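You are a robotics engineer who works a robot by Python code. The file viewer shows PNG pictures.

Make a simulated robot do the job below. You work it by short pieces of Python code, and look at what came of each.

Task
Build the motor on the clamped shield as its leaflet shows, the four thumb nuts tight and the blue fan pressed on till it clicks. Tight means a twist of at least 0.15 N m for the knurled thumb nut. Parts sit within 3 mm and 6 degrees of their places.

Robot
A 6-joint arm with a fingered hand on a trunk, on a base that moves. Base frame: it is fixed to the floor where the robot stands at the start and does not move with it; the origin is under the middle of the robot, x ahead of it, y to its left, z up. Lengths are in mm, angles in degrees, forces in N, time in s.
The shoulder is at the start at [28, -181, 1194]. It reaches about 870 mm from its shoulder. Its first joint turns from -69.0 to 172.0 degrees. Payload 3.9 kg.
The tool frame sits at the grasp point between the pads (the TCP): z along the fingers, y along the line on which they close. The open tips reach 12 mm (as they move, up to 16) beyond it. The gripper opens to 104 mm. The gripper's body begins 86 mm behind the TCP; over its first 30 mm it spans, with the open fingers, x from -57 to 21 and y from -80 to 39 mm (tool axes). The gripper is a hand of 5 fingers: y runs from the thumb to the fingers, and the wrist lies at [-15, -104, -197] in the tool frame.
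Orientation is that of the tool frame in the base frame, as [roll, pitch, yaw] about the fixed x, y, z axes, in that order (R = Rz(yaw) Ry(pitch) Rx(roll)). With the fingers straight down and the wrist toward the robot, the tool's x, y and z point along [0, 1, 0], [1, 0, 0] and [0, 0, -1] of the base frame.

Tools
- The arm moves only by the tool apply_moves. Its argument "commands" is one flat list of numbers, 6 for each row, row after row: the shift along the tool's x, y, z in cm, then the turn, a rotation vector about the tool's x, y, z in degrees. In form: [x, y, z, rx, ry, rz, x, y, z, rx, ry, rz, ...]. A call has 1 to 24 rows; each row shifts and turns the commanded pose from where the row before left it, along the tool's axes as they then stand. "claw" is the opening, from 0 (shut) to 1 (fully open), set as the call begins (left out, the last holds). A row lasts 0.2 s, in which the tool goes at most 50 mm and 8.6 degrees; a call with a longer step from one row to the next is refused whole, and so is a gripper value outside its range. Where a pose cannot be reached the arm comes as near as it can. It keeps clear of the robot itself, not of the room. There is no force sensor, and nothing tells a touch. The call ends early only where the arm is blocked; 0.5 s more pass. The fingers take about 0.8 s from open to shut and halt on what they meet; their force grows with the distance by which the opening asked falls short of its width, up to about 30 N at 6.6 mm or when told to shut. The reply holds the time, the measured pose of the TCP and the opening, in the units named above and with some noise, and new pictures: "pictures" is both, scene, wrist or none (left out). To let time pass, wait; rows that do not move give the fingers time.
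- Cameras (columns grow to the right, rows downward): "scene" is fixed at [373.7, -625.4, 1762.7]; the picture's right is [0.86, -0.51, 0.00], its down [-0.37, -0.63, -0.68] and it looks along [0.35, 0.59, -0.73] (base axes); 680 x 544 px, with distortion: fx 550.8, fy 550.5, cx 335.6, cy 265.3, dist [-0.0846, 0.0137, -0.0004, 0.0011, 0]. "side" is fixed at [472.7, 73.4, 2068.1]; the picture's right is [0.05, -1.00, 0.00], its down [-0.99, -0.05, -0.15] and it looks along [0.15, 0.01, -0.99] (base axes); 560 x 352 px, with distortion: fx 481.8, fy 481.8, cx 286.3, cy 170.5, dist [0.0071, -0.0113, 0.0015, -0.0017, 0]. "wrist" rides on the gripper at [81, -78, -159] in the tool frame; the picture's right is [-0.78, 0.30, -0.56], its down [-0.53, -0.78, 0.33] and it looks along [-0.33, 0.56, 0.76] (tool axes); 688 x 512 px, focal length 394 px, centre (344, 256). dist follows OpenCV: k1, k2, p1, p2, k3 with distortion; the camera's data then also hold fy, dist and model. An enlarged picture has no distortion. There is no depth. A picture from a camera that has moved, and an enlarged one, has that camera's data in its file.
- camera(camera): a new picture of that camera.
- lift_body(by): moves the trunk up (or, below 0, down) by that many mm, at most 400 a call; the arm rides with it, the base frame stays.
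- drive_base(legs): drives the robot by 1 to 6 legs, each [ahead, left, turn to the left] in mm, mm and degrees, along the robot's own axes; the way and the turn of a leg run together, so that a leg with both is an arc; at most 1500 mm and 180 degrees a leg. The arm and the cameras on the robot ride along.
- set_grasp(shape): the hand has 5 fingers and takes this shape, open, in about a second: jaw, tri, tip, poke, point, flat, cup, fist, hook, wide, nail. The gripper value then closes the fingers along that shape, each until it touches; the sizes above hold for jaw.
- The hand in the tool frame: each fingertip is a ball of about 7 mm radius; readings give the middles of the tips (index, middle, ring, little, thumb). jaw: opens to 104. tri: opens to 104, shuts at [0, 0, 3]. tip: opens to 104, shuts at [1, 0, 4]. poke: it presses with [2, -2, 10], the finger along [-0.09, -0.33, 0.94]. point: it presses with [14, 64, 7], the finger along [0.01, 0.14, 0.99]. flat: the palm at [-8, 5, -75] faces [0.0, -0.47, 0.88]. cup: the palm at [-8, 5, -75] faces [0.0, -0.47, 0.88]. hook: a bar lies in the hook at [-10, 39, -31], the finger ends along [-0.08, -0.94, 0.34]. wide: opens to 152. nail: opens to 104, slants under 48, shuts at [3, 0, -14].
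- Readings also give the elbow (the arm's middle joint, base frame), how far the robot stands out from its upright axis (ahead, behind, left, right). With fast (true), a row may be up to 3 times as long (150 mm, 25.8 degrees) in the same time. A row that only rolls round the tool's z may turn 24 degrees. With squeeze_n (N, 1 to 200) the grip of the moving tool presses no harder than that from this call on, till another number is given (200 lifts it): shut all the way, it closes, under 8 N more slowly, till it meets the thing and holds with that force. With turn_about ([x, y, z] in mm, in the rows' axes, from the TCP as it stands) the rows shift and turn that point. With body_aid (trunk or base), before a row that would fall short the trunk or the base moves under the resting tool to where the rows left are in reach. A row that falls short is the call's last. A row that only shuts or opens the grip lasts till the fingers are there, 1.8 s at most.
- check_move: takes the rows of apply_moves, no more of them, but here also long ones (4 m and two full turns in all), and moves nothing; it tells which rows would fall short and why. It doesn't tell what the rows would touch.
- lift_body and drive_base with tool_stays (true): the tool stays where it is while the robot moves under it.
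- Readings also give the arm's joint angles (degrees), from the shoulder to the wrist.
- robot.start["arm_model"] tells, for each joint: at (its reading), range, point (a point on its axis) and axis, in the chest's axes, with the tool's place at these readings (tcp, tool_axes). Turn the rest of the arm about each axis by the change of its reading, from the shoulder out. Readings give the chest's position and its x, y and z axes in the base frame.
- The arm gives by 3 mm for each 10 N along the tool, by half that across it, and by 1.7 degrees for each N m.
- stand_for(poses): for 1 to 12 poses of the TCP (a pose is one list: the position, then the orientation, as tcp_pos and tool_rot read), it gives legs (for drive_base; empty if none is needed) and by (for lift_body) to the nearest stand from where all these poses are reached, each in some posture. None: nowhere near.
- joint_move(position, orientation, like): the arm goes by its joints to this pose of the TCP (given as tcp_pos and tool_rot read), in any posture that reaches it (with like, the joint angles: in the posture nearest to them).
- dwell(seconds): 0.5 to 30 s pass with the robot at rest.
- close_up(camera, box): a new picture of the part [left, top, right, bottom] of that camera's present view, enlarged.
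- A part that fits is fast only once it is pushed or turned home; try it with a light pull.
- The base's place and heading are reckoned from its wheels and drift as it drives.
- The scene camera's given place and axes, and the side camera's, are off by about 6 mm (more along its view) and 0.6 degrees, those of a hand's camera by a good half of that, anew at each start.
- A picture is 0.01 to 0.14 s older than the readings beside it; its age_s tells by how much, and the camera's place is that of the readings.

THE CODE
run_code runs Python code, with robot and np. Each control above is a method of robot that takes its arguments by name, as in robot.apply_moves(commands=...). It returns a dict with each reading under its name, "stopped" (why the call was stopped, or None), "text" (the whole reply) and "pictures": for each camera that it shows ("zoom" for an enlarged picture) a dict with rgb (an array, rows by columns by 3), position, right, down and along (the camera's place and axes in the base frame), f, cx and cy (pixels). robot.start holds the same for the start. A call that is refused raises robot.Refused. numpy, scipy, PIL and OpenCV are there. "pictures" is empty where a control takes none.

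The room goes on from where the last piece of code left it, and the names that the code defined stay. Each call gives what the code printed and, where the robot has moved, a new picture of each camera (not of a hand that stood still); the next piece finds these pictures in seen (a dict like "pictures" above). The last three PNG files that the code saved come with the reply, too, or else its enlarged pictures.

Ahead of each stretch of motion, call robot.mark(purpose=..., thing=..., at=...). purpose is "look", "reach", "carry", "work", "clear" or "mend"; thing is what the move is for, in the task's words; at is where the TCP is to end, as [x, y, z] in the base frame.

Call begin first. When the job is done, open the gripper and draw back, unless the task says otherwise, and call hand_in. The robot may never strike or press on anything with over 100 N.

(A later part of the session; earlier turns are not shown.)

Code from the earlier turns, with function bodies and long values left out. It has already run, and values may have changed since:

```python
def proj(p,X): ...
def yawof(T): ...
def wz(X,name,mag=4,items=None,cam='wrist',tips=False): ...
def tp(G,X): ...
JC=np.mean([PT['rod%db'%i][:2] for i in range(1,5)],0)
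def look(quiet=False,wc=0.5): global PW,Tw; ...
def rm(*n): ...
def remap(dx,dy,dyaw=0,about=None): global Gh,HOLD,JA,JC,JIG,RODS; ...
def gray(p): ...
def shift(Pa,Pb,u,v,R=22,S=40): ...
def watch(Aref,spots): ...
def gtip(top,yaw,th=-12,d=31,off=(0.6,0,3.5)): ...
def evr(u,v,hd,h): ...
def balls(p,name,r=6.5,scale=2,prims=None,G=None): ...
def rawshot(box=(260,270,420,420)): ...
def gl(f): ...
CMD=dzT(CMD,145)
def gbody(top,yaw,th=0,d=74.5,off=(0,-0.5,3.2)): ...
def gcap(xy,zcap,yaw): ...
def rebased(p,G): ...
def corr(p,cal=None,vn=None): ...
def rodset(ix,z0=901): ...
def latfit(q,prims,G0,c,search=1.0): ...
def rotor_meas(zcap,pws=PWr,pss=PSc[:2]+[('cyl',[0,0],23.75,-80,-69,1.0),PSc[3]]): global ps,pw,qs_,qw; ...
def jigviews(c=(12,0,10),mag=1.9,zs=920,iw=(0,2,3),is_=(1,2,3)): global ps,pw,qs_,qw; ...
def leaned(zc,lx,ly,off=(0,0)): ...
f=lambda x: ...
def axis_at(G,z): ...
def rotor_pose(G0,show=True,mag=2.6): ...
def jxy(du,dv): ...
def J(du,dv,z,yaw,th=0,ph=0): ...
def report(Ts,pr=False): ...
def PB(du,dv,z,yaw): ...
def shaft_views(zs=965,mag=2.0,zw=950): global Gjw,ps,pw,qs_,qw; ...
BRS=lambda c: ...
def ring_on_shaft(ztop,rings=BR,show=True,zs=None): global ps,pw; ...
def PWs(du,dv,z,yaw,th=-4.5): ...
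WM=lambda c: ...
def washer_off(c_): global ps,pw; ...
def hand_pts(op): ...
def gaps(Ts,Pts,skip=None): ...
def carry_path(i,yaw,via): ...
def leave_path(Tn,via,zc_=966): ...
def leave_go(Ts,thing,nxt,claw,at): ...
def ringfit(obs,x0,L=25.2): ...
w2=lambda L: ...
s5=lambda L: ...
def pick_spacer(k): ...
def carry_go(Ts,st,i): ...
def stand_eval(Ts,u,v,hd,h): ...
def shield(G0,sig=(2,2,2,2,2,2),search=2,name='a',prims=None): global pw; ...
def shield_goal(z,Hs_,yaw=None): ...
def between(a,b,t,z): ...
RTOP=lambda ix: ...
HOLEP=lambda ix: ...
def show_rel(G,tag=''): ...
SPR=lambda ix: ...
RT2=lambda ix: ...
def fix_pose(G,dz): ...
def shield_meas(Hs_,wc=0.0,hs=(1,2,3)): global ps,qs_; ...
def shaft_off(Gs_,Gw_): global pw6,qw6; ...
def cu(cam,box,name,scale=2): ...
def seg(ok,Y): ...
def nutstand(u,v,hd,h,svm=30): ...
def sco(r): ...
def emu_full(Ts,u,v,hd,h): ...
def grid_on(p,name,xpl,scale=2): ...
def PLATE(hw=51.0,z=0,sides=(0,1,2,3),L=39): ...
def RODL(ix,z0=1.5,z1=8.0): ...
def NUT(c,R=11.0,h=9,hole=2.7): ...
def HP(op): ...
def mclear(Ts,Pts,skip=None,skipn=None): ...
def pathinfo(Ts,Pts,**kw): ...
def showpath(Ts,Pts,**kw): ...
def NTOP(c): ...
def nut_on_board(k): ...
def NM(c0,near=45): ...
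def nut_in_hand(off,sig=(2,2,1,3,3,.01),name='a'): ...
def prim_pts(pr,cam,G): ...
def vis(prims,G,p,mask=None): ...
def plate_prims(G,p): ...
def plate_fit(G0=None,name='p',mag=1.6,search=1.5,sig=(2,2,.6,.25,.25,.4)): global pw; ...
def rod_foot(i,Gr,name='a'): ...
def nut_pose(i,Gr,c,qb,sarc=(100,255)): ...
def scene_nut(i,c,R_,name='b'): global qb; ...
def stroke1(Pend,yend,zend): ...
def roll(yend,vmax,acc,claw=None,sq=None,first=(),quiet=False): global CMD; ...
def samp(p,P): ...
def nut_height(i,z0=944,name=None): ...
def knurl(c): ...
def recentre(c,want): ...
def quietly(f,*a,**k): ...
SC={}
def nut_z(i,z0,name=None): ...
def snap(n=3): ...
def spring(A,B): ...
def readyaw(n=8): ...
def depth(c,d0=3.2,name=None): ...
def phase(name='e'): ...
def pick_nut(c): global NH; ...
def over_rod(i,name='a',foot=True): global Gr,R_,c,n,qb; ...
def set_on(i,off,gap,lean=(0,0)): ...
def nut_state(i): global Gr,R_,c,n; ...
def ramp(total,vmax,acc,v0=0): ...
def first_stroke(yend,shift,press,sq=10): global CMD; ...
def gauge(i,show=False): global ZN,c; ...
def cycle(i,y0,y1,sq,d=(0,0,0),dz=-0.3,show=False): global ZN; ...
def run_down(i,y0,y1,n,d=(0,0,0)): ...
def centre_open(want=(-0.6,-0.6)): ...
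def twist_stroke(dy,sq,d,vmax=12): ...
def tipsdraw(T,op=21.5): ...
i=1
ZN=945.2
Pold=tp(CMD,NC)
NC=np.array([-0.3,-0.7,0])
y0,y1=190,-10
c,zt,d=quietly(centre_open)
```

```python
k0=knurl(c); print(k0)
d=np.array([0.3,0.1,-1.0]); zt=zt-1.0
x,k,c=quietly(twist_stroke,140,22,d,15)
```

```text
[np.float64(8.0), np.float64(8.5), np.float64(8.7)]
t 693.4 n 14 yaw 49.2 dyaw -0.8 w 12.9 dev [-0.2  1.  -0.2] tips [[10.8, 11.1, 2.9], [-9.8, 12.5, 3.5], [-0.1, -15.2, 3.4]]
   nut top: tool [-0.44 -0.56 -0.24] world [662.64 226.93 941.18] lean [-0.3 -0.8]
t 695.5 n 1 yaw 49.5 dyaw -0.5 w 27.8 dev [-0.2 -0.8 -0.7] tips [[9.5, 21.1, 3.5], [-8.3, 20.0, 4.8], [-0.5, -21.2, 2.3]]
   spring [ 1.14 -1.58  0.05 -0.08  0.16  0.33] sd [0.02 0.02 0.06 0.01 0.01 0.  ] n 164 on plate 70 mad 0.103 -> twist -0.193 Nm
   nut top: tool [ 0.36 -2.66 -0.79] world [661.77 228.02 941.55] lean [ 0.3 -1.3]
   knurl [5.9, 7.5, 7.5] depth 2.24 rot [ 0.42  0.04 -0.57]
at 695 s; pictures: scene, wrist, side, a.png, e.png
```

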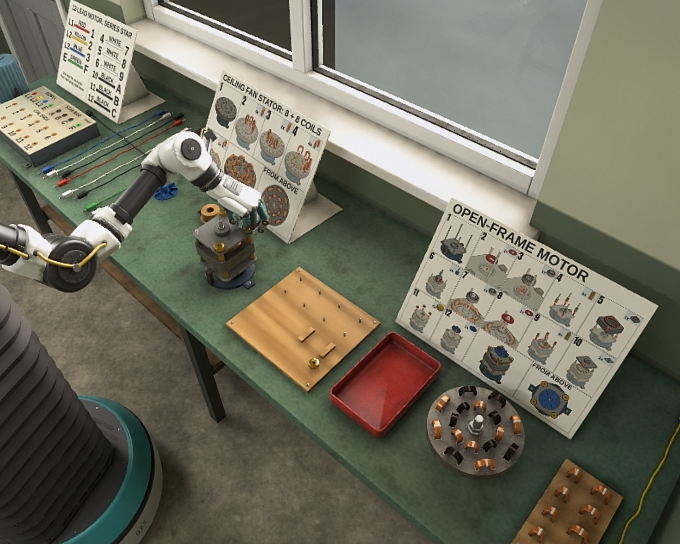

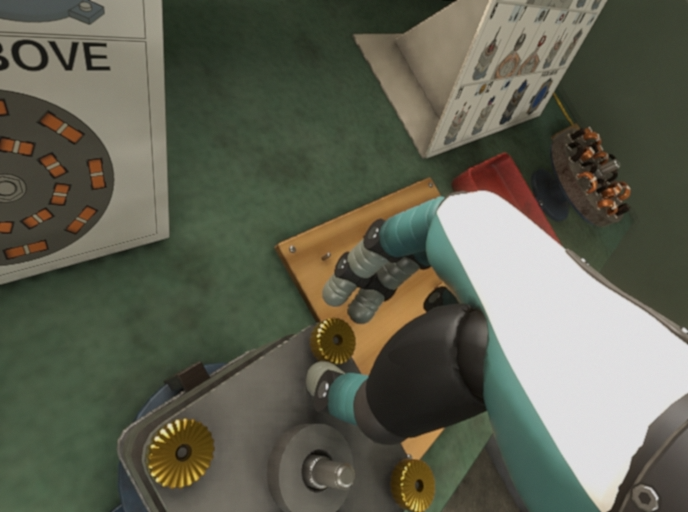

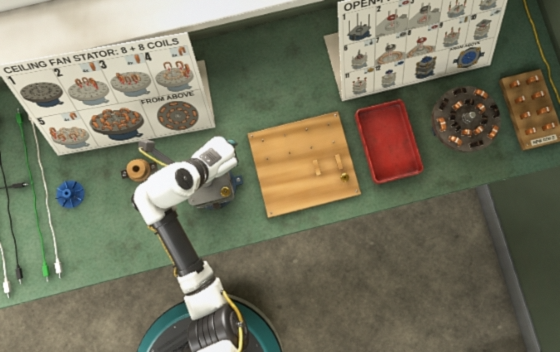

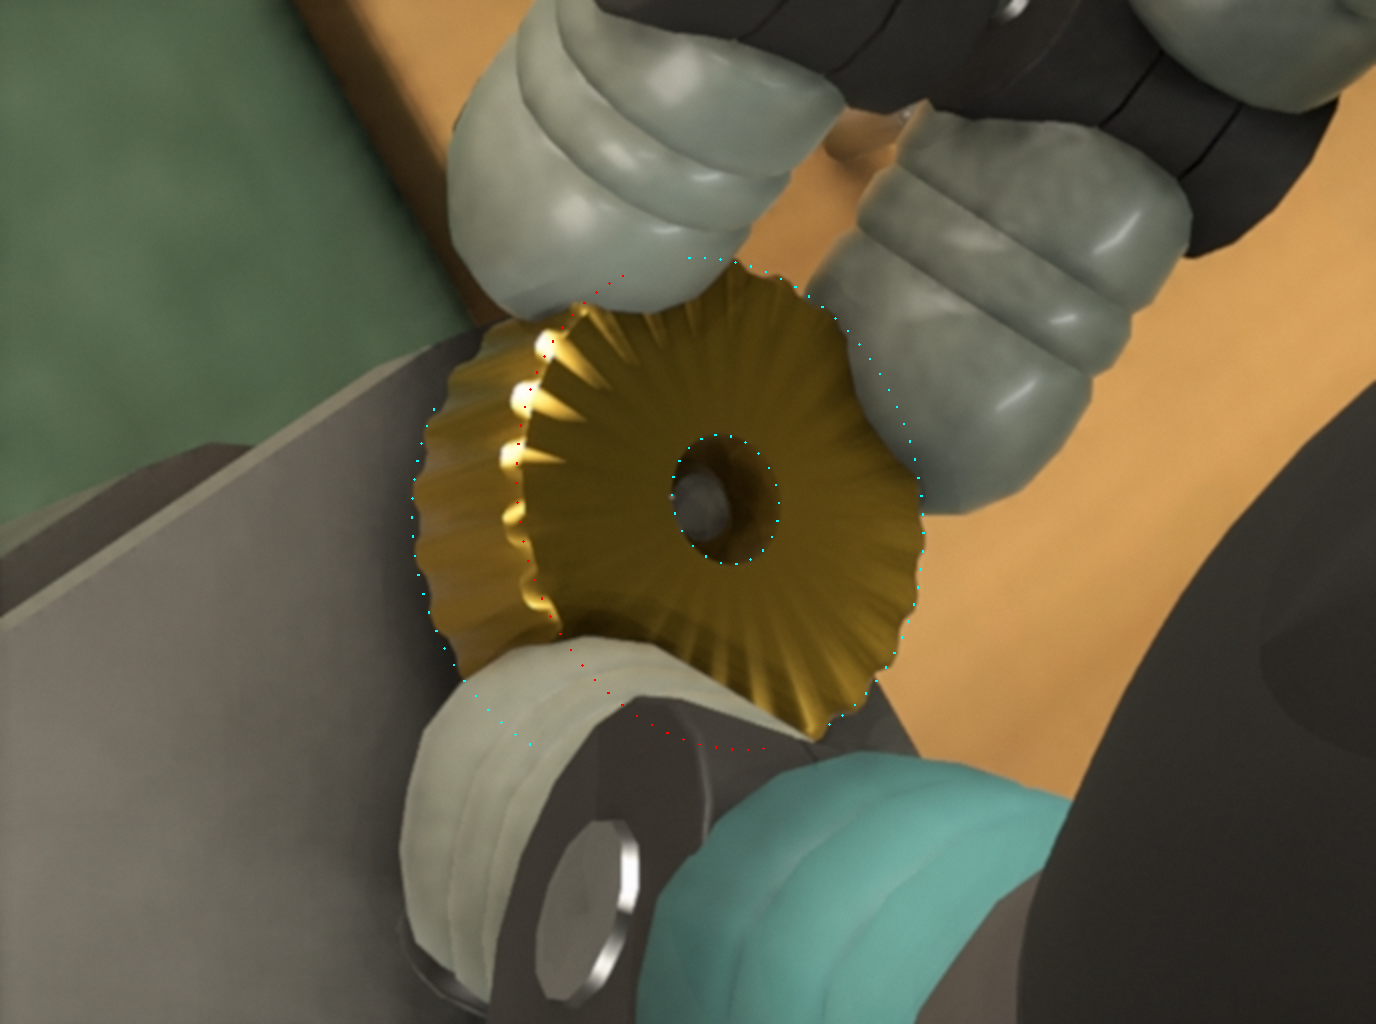

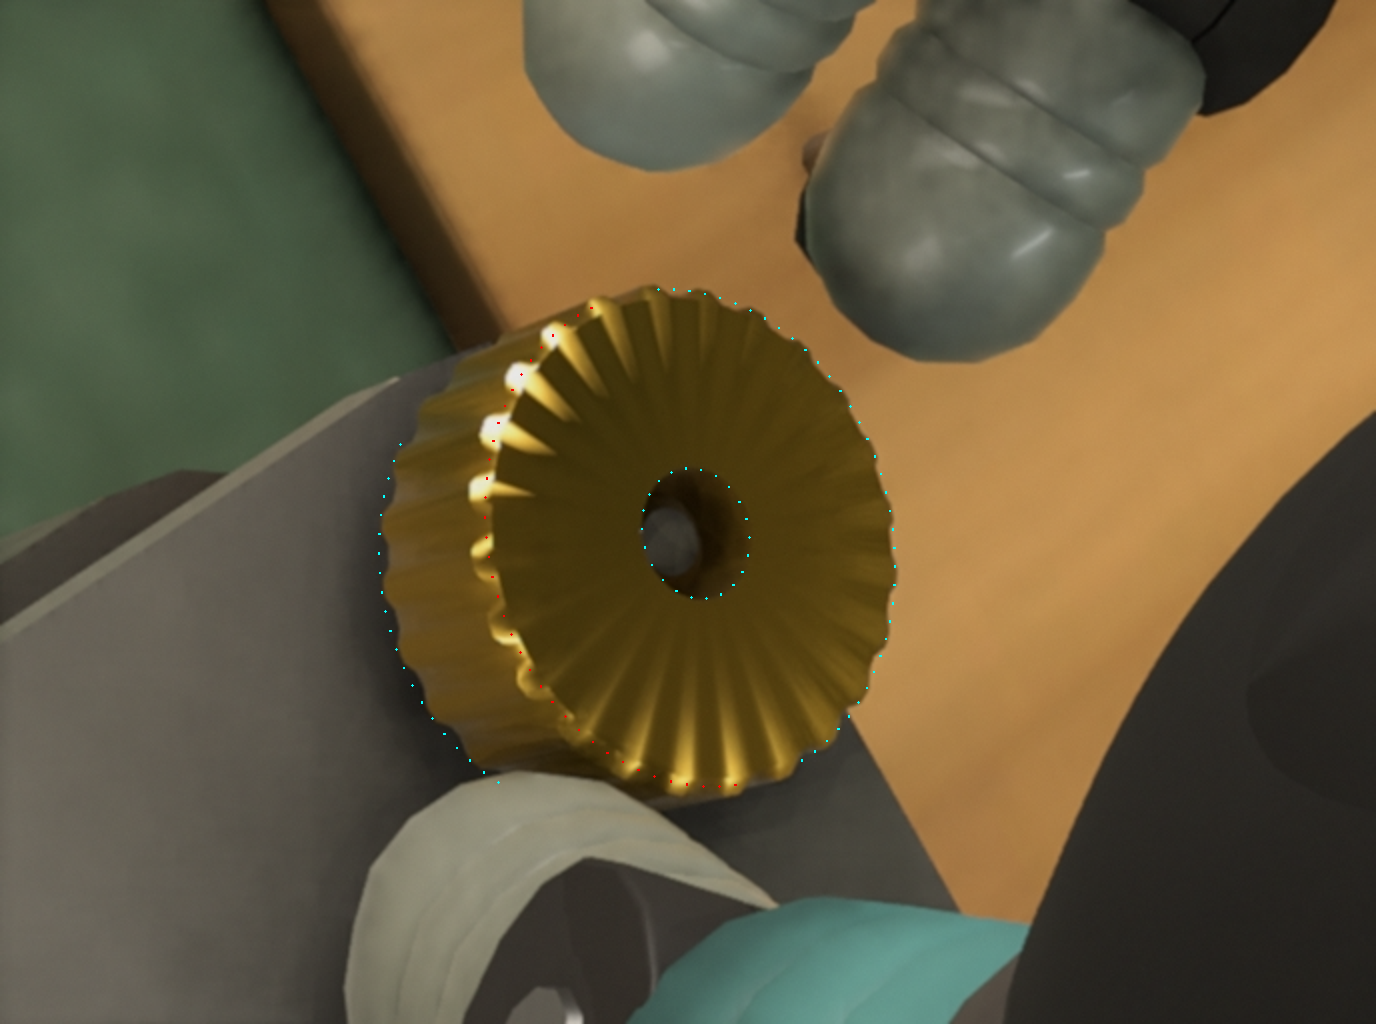

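```python
ZN=942.55
c,zt,d=quietly(centre_open,(-0.8,-0.6)); print(zt,d,knurl(c),depth(c)); print(CMD[:3,3])
```

```text
plate centre [  0.95   1.65 929.4 ] lean [ 0.03 -0.09] yaw -0.13 holes [[1.1, 1.6], [0.9, 1.5], [0.8, 1.7], [1.0, 1.8]]
   nut top: tool [ 0.73 -2.97 -1.44] world [661.78 228.5  942.2 ] lean [-0.1 -1.5]
-1.5031125522846476 [-0.81  2.7   0.  ] [np.float64(6.0), np.float64(7.6), np.float64(7.6)] 2.22
[664.24 225.81 941.01]
at 695 s; pictures: a.png
```

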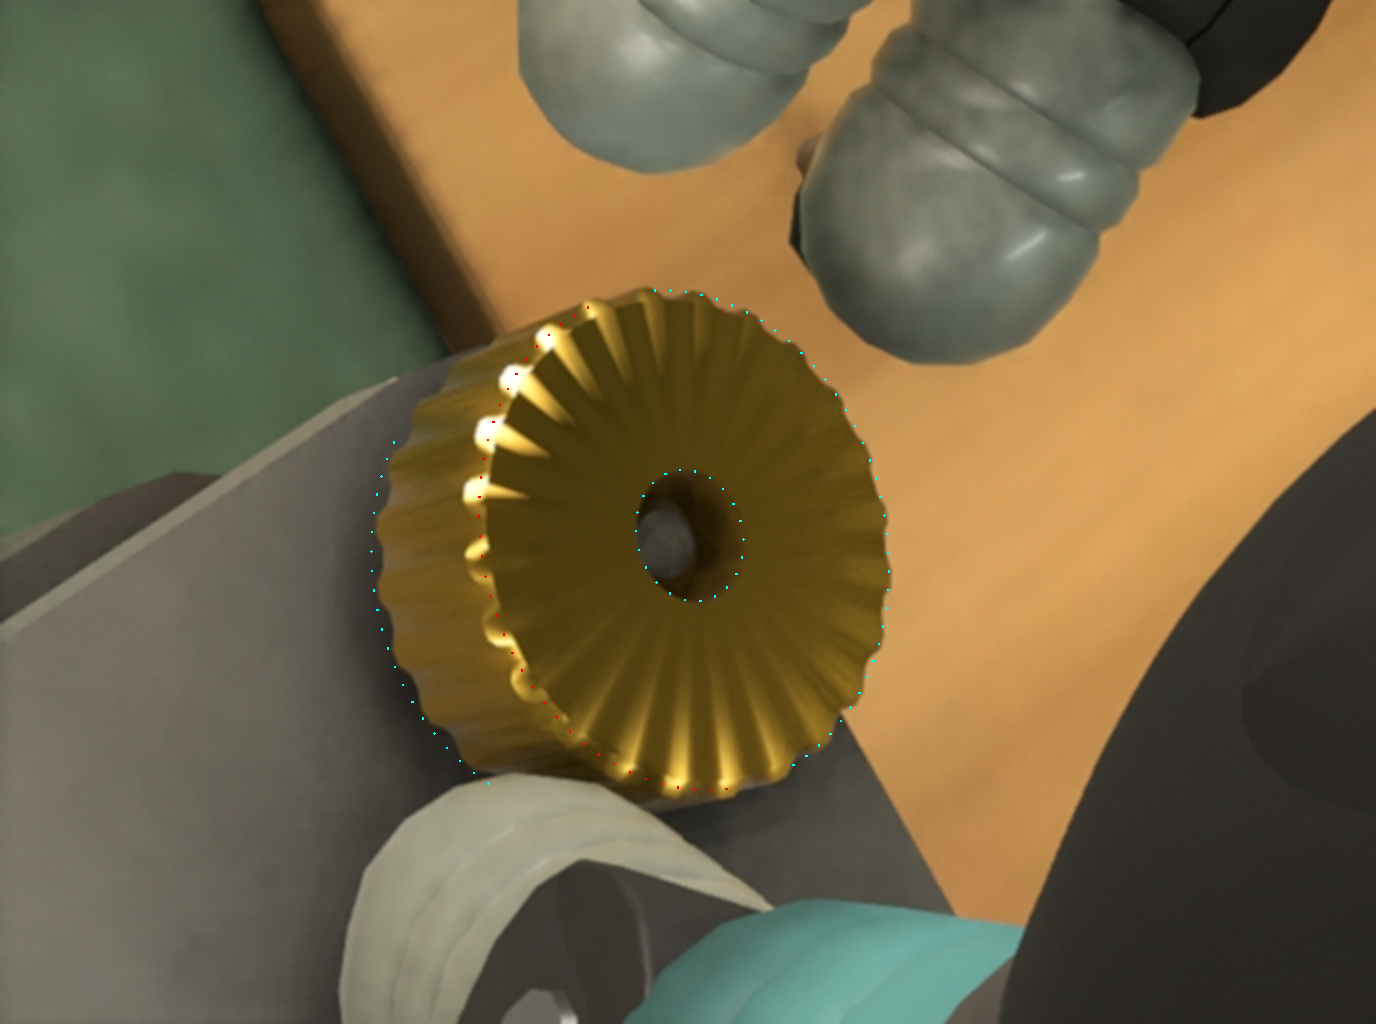

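```python
d=np.array([-0.8,2.6,0.5]); zt=zt+0.5
x,k,c=quietly(twist_stroke,37.5,200,d,9)
```

```text
t 697.5 n 8 yaw 12.4 dyaw -0.1 w 13.0 dev [0.3 1.  0.6] tips [[9.5, 12.8, 2.6], [-10.3, 15.3, 2.1], [-2.8, -14.2, 1.6]]
   nut top: tool [-0.76  1.26 -0.87] world [662.62 227.96 942.62] lean [-1.2 -0.9]
t 698.9 n 1 yaw 12.4 dyaw -0.1 w 29.4 dev [-0.5 -0.   0.5] tips [[8.7, 19.6, 3.9], [-9.0, 21.3, 4.9], [0.7, -22.6, 2.5]]
   spring [-0.88 -0.66  0.63 -0.03  0.04  0.03] sd [0.13 0.05 0.21 0.02 0.05 0.01] n 168 on plate 23 mad 0.182 -> twist -0.016 Nm
   nut top: tool [ 0.29  0.67 -0.38] world [662.43 227.7  942.32] lean [-2.1 -0.1]
   knurl [0.9, 1.8, 1.2] depth 2.29 rot [ 0.36  0.21 -0.23]
at 699 s; pictures: scene, wrist, side, a.png, e.png
```

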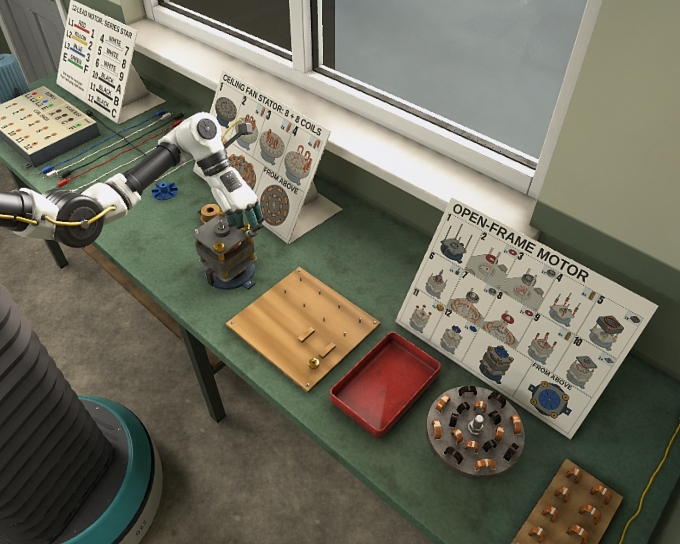

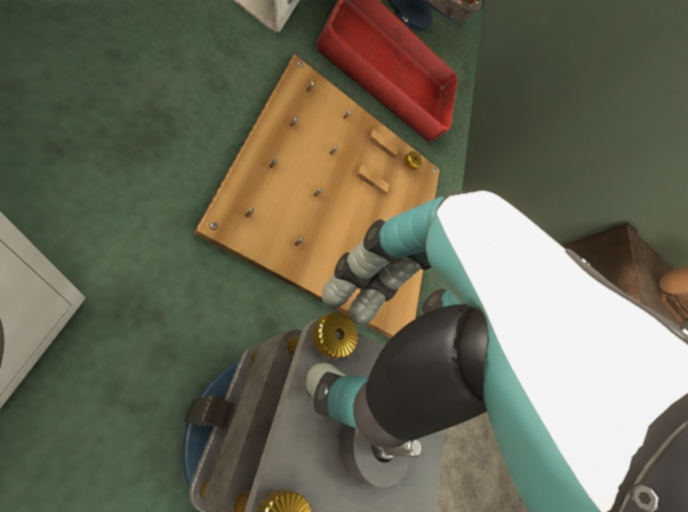

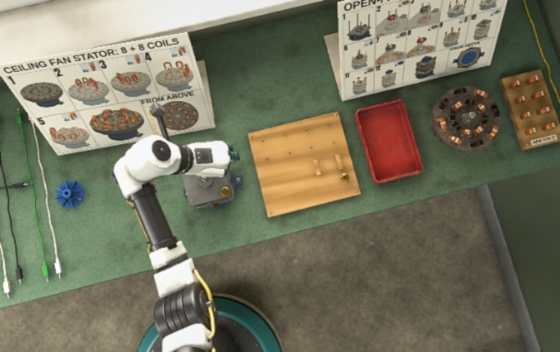

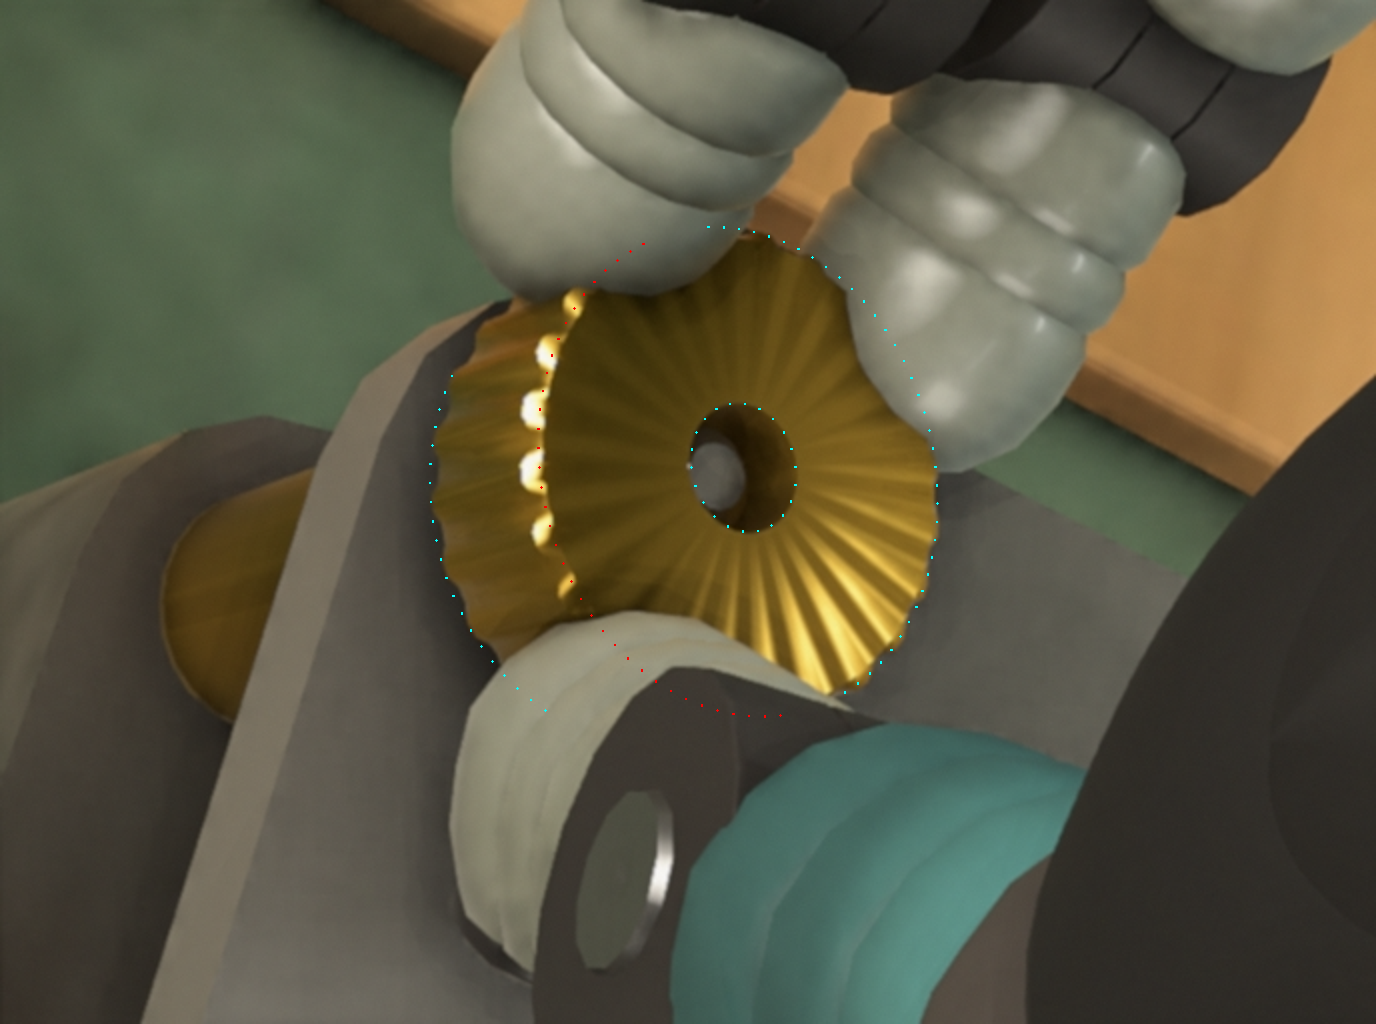

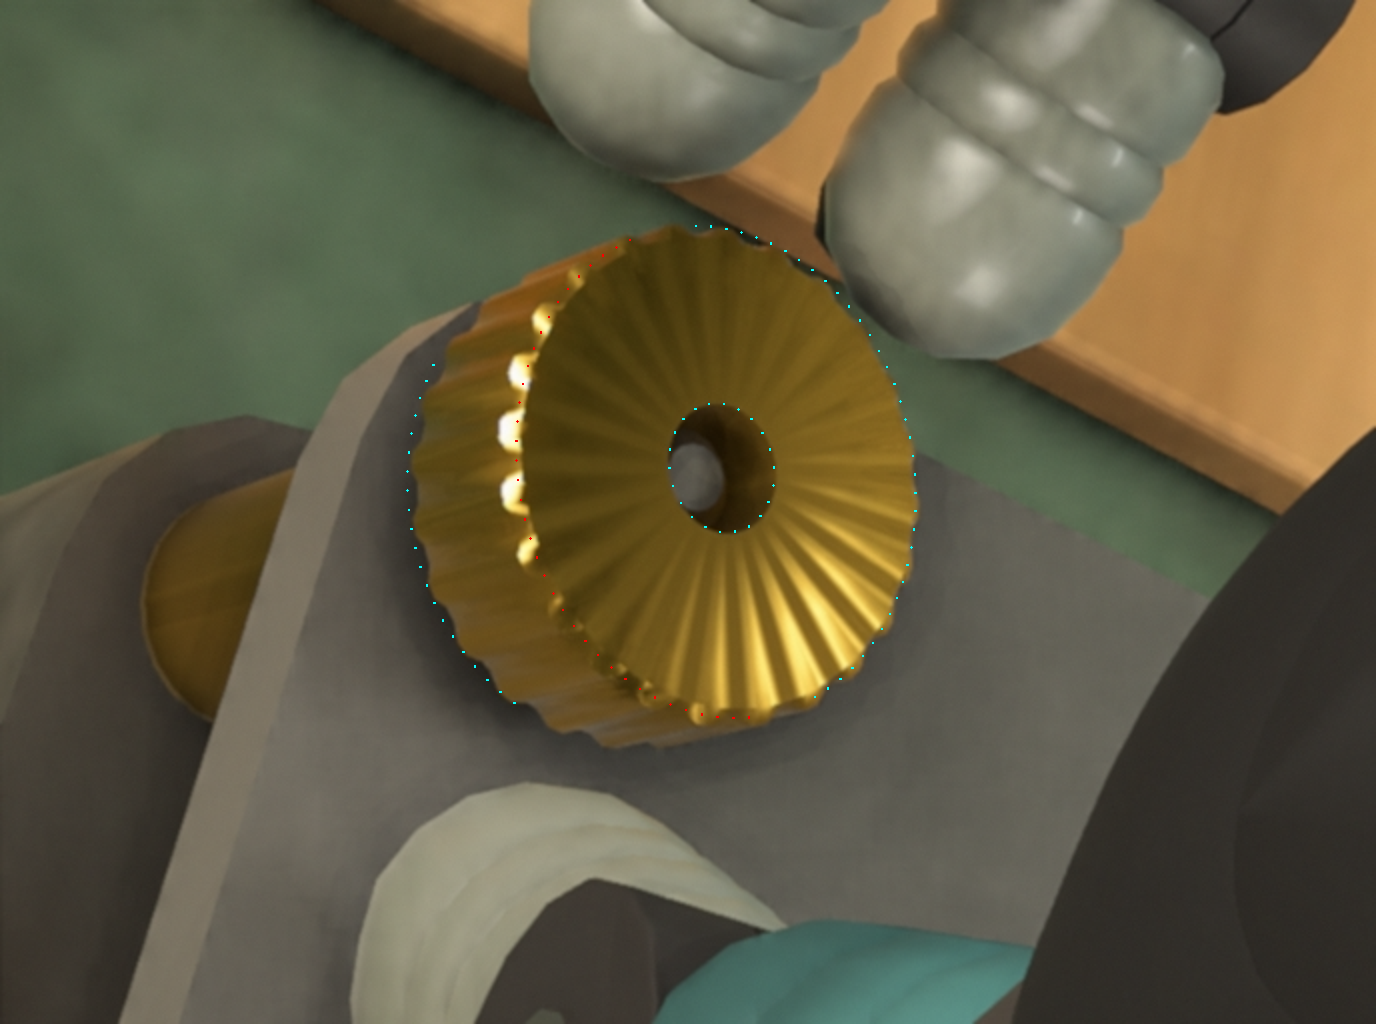

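```python
r=roll(50,19,9,first=[]); c,zt,d=quietly(centre_open,(-0.8,-0.6)); print(zt,d,knurl(c),depth(c))
```

```text
t 700.2 n 4 yaw 49.9 dyaw -0.1 w 29.3 dev [-0.4 -0.3  0.5] tips [[8.7, 19.6, 3.9], [-9.0, 21.3, 4.9], [0.7, -22.6, 2.5]]
   plate centre [  1.81   1.01 929.53] lean [-0.01 -0.04] yaw -0.14 holes [[1.9, 1.0], [1.7, 0.9], [1.7, 1.1], [1.9, 1.1]]
   nut top: tool [-0.98  0.02 -0.35] world [662.64 227.85 942.35] lean [-0.5 -1.6]
-0.3894841645786603 [ 0.35 -0.54  0.  ] [np.float64(0.8), np.float64(1.3), np.float64(1.2)] 2.21
at 700 s; pictures: scene, wrist, side, a.png
```

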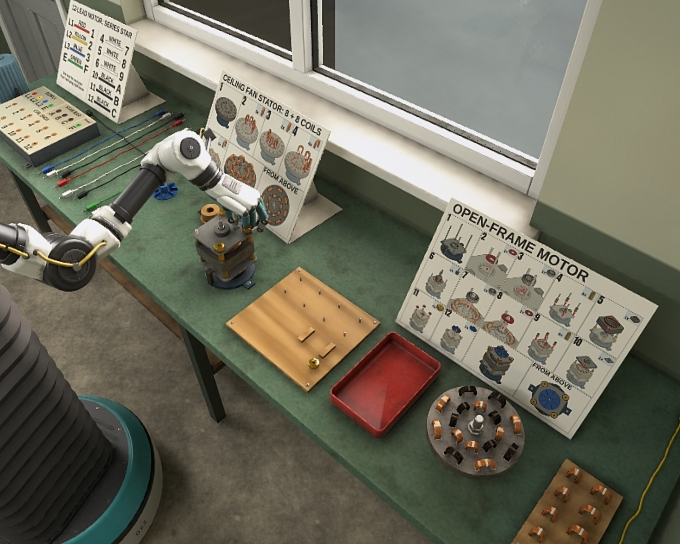

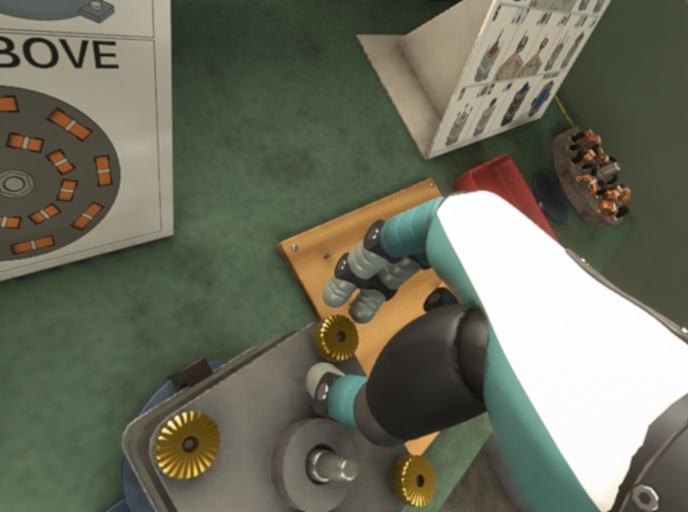

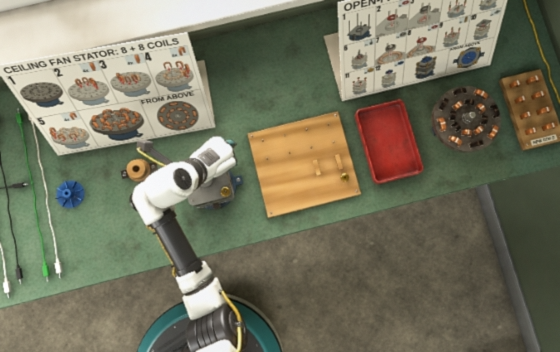

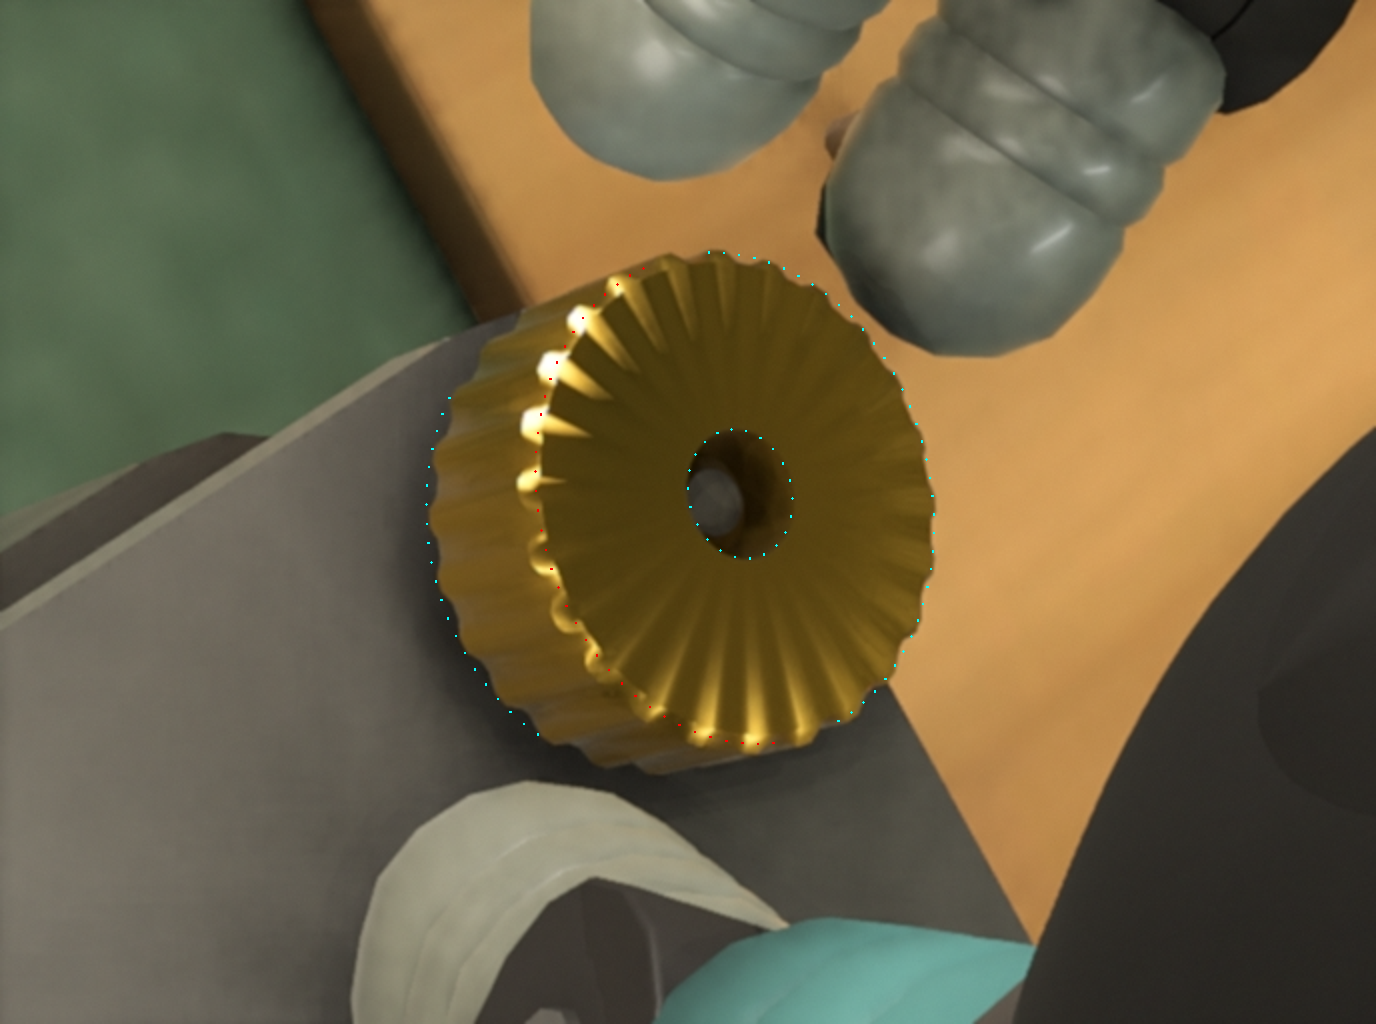

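```python
d=np.array([0.6,-0.6,-0.4]); zt=zt-0.4
def twist2(dy,sq,d,vmax=9):
    y=yawof(CMD)-dy
    r=roll(y,vmax,5,claw=0,sq=sq,first=[d,(0,0,0)]); look(True,wc=0); c,n=nut_in_hand([NC[0],NC[1],zt],sig=(2,2,.3,2,2,.01),name='a'); print('   loaded knurl',[float(x) for x in knurl(c)]); A_=snap()
    r=roll(y,9,6,claw=0.26,first=[(0,0,0)]); B_=snap(); x=spring(A_,B_); k,dd,c=phase(); return x,k,c
x,k,c=quietly(twist2,37.5,200,d,9)
```

```text
t 703.1 n 8 yaw 12.0 dyaw -0.5 w 10.3 dev [-3.5  0.6  0.5] tips [[14.4, 10.3, 2.8], [-10.4, 11.0, 3.7], [-1.5, -13.2, 2.1]]
   nut top: tool [ 1.87  1.66 -0.66] world [662.83 227.65 941.94] lean [-1.3 -0.3]
   loaded knurl [4.8, 3.2, 3.5]
t 704.5 n 1 yaw 12.1 dyaw -0.4 w 25.8 dev [-0.7  0.2  0.6] tips [[9.2, 21.6, 5.0], [-8.9, 20.9, 4.1], [-0.3, -22.0, 3.3]]
   spring [ 2.58 -0.95  0.4  -0.01 -0.11  0.13] sd [0.24 0.1  0.39 0.04 0.09 0.03] n 155 on plate 22 mad 0.287 -> twist -0.075 Nm
   nut top: tool [-0.22 -0.16 -0.77] world [662.29 228.37 942.25] lean [-2.4  0.6]
   knurl [4.1, 4.8, 4.1] depth 2.28 rot [ 0.19 -0.02 -0.44]
at 704 s; pictures: scene, wrist, side, a.png, e.png
```

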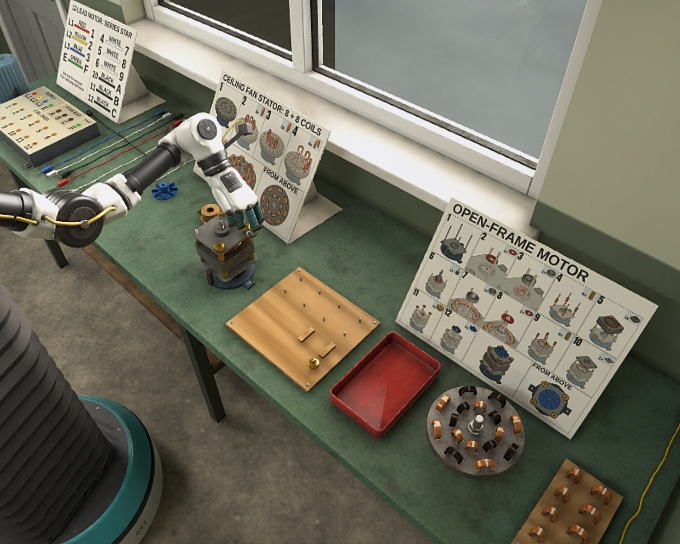

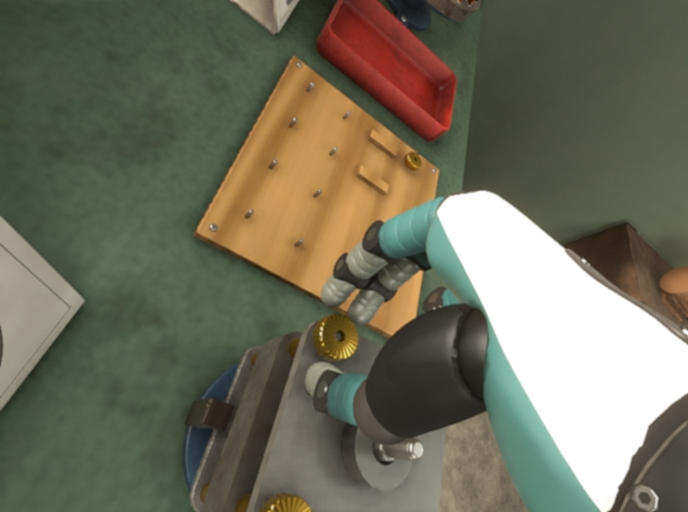

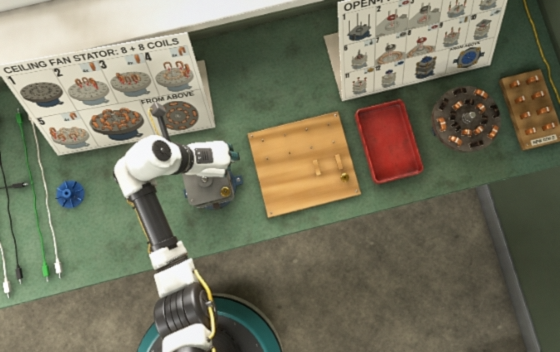

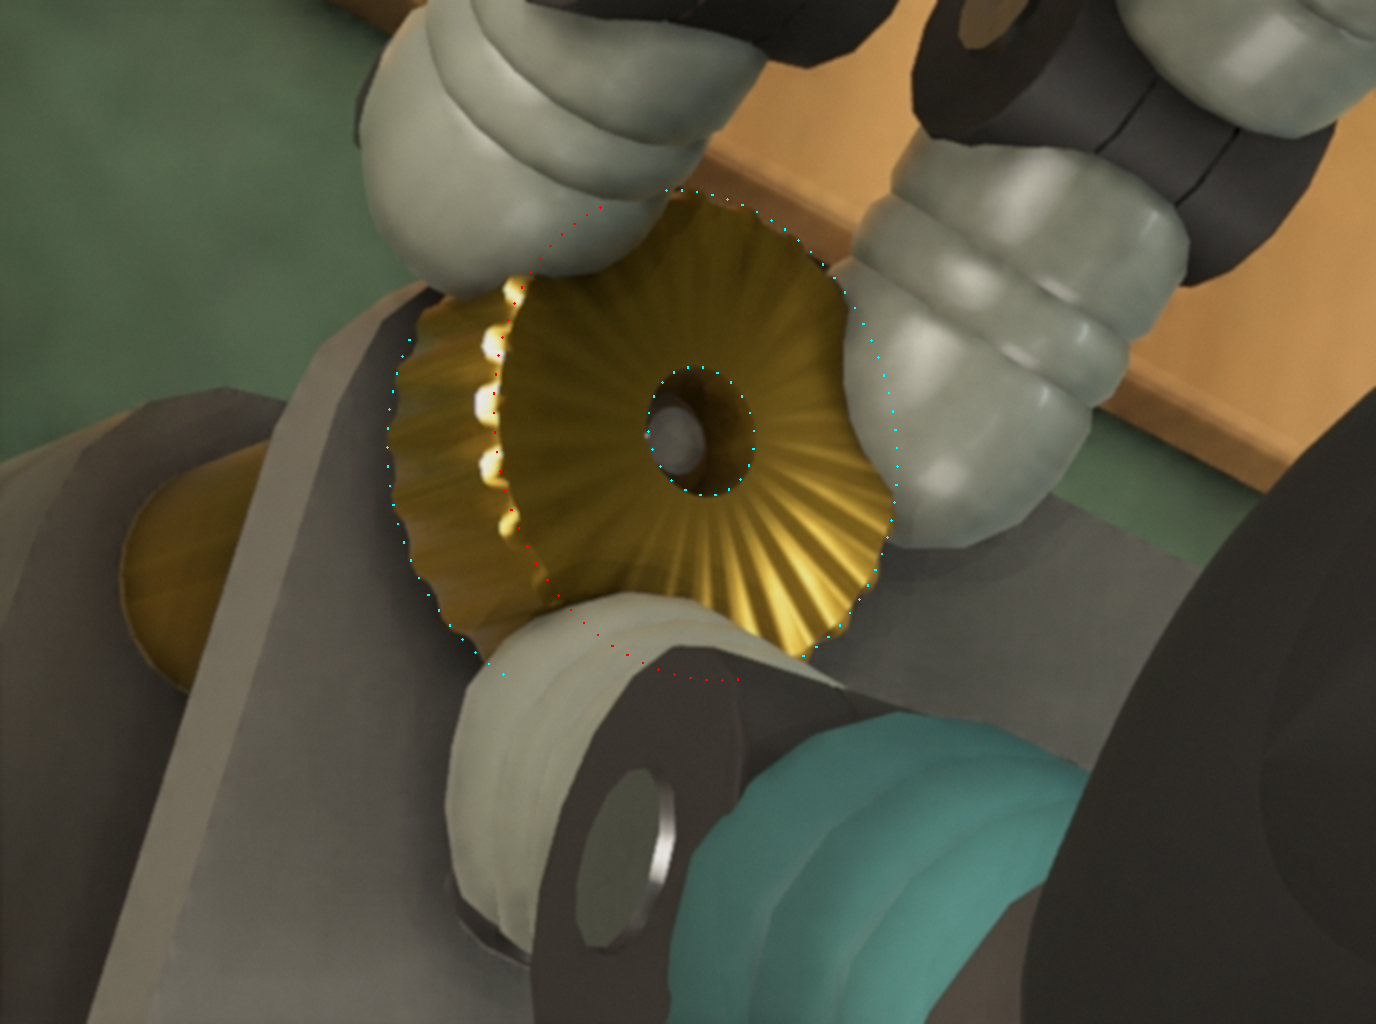

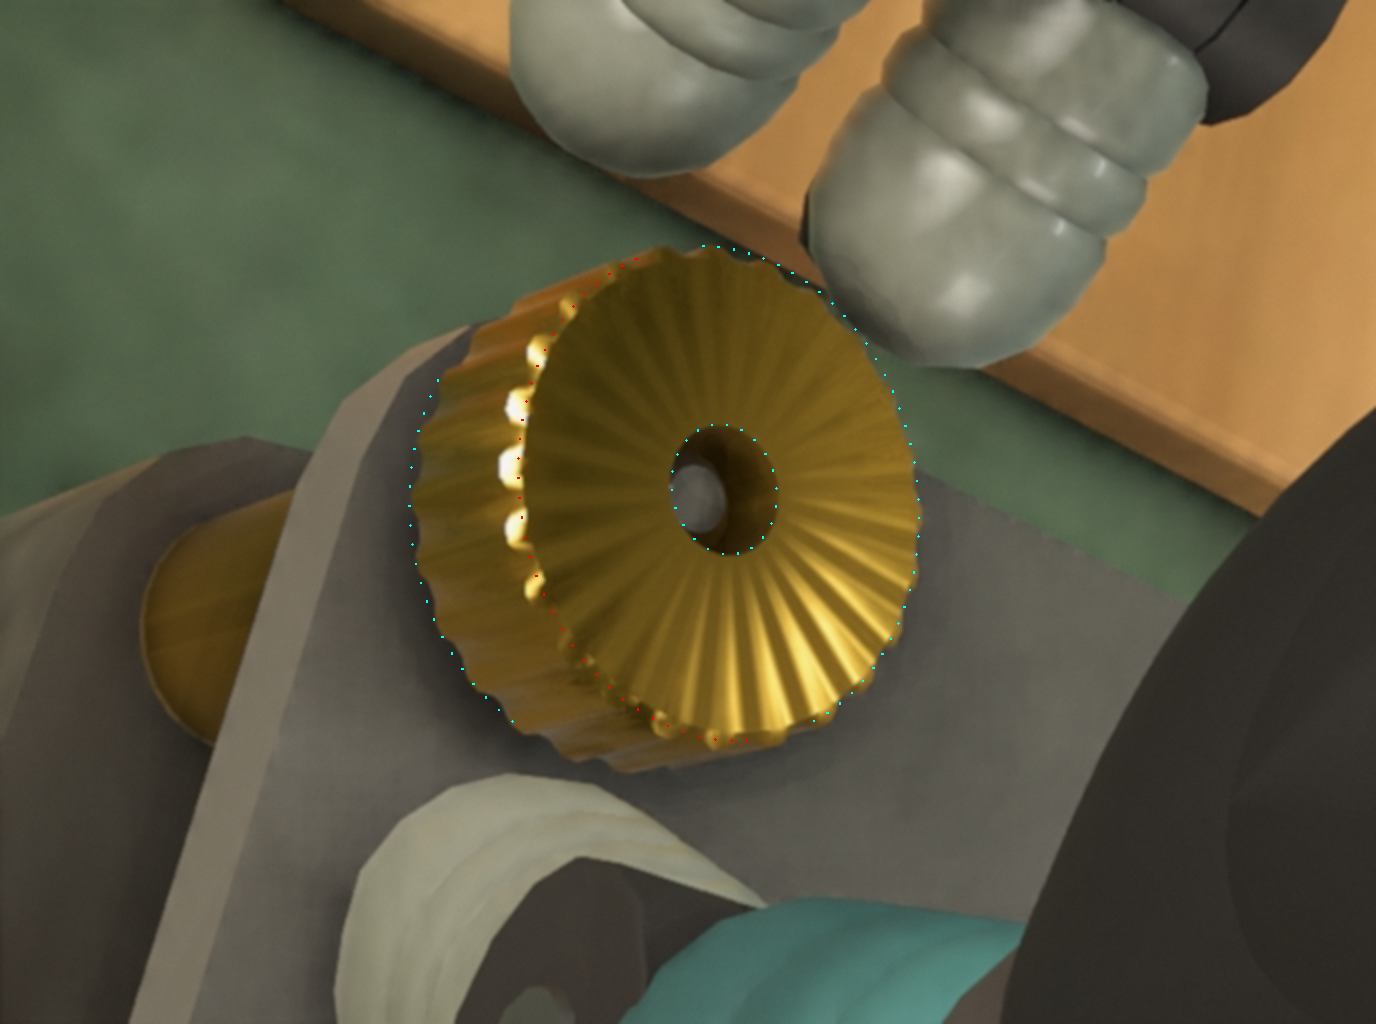

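```python
ds=[]
for _ in range(4):
    look(True,wc=0); c,n=quietly(nut_in_hand,[NC[0],NC[1],-0.9],sig=(2,2,.15,2,2,.01)); ds.append(depth(c))
print(ds); rm('a')
pb=wz([*JC,940],'b',6,cam='scene')
import dis
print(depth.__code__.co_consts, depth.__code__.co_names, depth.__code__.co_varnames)
import os; print(os.getcwd(), sorted(os.listdir('.'))[-20:], len(os.listdir('.')))
```

```text
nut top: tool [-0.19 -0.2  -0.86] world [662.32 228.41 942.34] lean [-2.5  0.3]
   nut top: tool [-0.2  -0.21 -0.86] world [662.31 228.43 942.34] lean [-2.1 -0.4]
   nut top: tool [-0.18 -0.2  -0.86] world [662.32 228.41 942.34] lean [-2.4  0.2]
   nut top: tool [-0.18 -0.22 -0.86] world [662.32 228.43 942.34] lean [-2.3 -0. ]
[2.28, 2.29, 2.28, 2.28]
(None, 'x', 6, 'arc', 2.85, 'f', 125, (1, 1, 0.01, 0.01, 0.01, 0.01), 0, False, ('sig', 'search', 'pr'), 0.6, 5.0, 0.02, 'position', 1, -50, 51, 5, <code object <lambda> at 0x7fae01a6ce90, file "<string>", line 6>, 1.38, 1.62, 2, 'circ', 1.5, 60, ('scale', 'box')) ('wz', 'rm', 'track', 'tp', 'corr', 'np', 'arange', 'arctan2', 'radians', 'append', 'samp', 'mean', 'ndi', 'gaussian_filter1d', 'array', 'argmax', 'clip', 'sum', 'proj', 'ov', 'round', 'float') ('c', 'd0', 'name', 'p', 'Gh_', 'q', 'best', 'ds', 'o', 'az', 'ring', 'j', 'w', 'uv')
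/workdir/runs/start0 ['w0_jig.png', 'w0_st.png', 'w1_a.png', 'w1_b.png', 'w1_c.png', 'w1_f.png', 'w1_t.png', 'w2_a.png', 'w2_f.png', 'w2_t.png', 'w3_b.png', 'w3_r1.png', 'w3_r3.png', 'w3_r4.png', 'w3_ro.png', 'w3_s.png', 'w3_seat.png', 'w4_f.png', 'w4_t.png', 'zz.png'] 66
at 704 s; pictures: b.png
```

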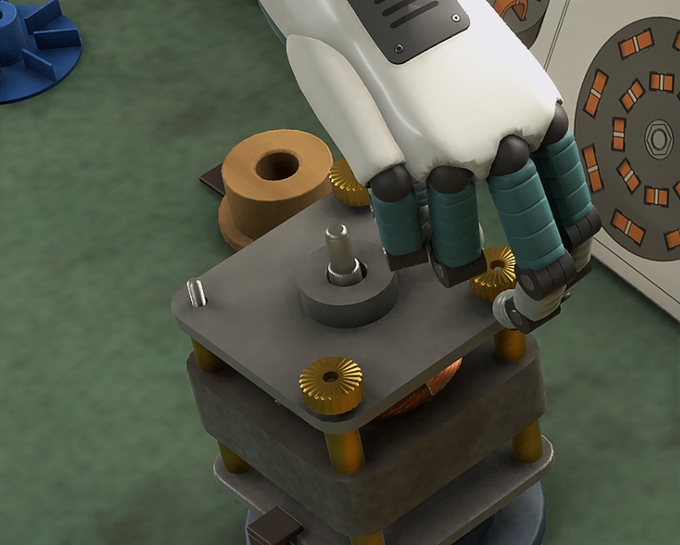

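```python
print(nut_z(1,942.4)); q1=SC[1][-1]; q0=SC[1][-2]; qq=SC[1][-3]
uv=proj(corr(q1),[*RODS[1],942]); print(uv)
from PIL import Image
ims=[Image.fromarray(np.asarray(q['rgb']).astype(np.uint8)).crop((int(uv[0]-45),int(uv[1]-40),int(uv[0]+45),int(uv[1]+50))).resize((540,540),Image.LANCZOS) for q in (qq,q0,q1)]
W=Image.new('RGB',(1620,540)); [W.paste(m,(540*k,0)) for k,m in enumerate(ims)]; W.save('b.png')
```

```text
[942.44, 943.06, 942.31]
[344.82 280.52]
at 704 s; pictures: b.png
```

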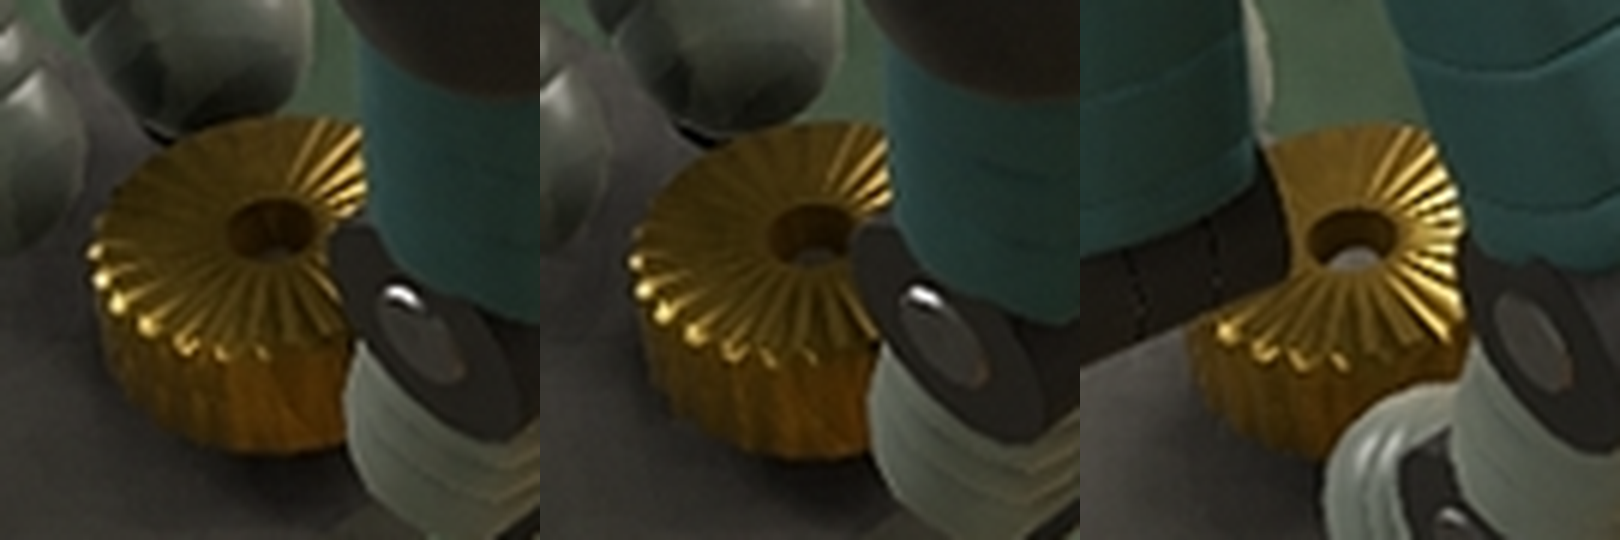

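```python
ZN=942.4; r=roll(110,22,10,first=[]); c,zt,d=quietly(centre_open,(-0.8,-0.6)); print(zt,d,knurl(c),depth(c)); print(nut_z(1,942.4))
```

```text
t 706.3 n 7 yaw 109.8 dyaw -0.2 w 26.2 dev [-0.7  0.3  0.3] tips [[9.2, 21.6, 5.0], [-8.9, 20.9, 4.1], [-0.3, -22.0, 3.3]]
   plate centre [  0.31   0.22 929.13] lean [-0.06 -0.19] yaw -0.15 holes [[0.4, 0.2], [0.2, 0.1], [0.2, 0.3], [0.4, 0.4]]
   nut top: tool [-1.86 -1.4  -0.04] world [661.45 226.87 941.78] lean [ 1.3 -0.3]
-0.07097223803798357 [-0.39 -1.27  0.  ] [np.float64(2.2), np.float64(3.2), np.float64(5.8)] 2.23
[942.39, 942.6, 942.38]
at 706 s; pictures: scene, wrist, side, a.png
```

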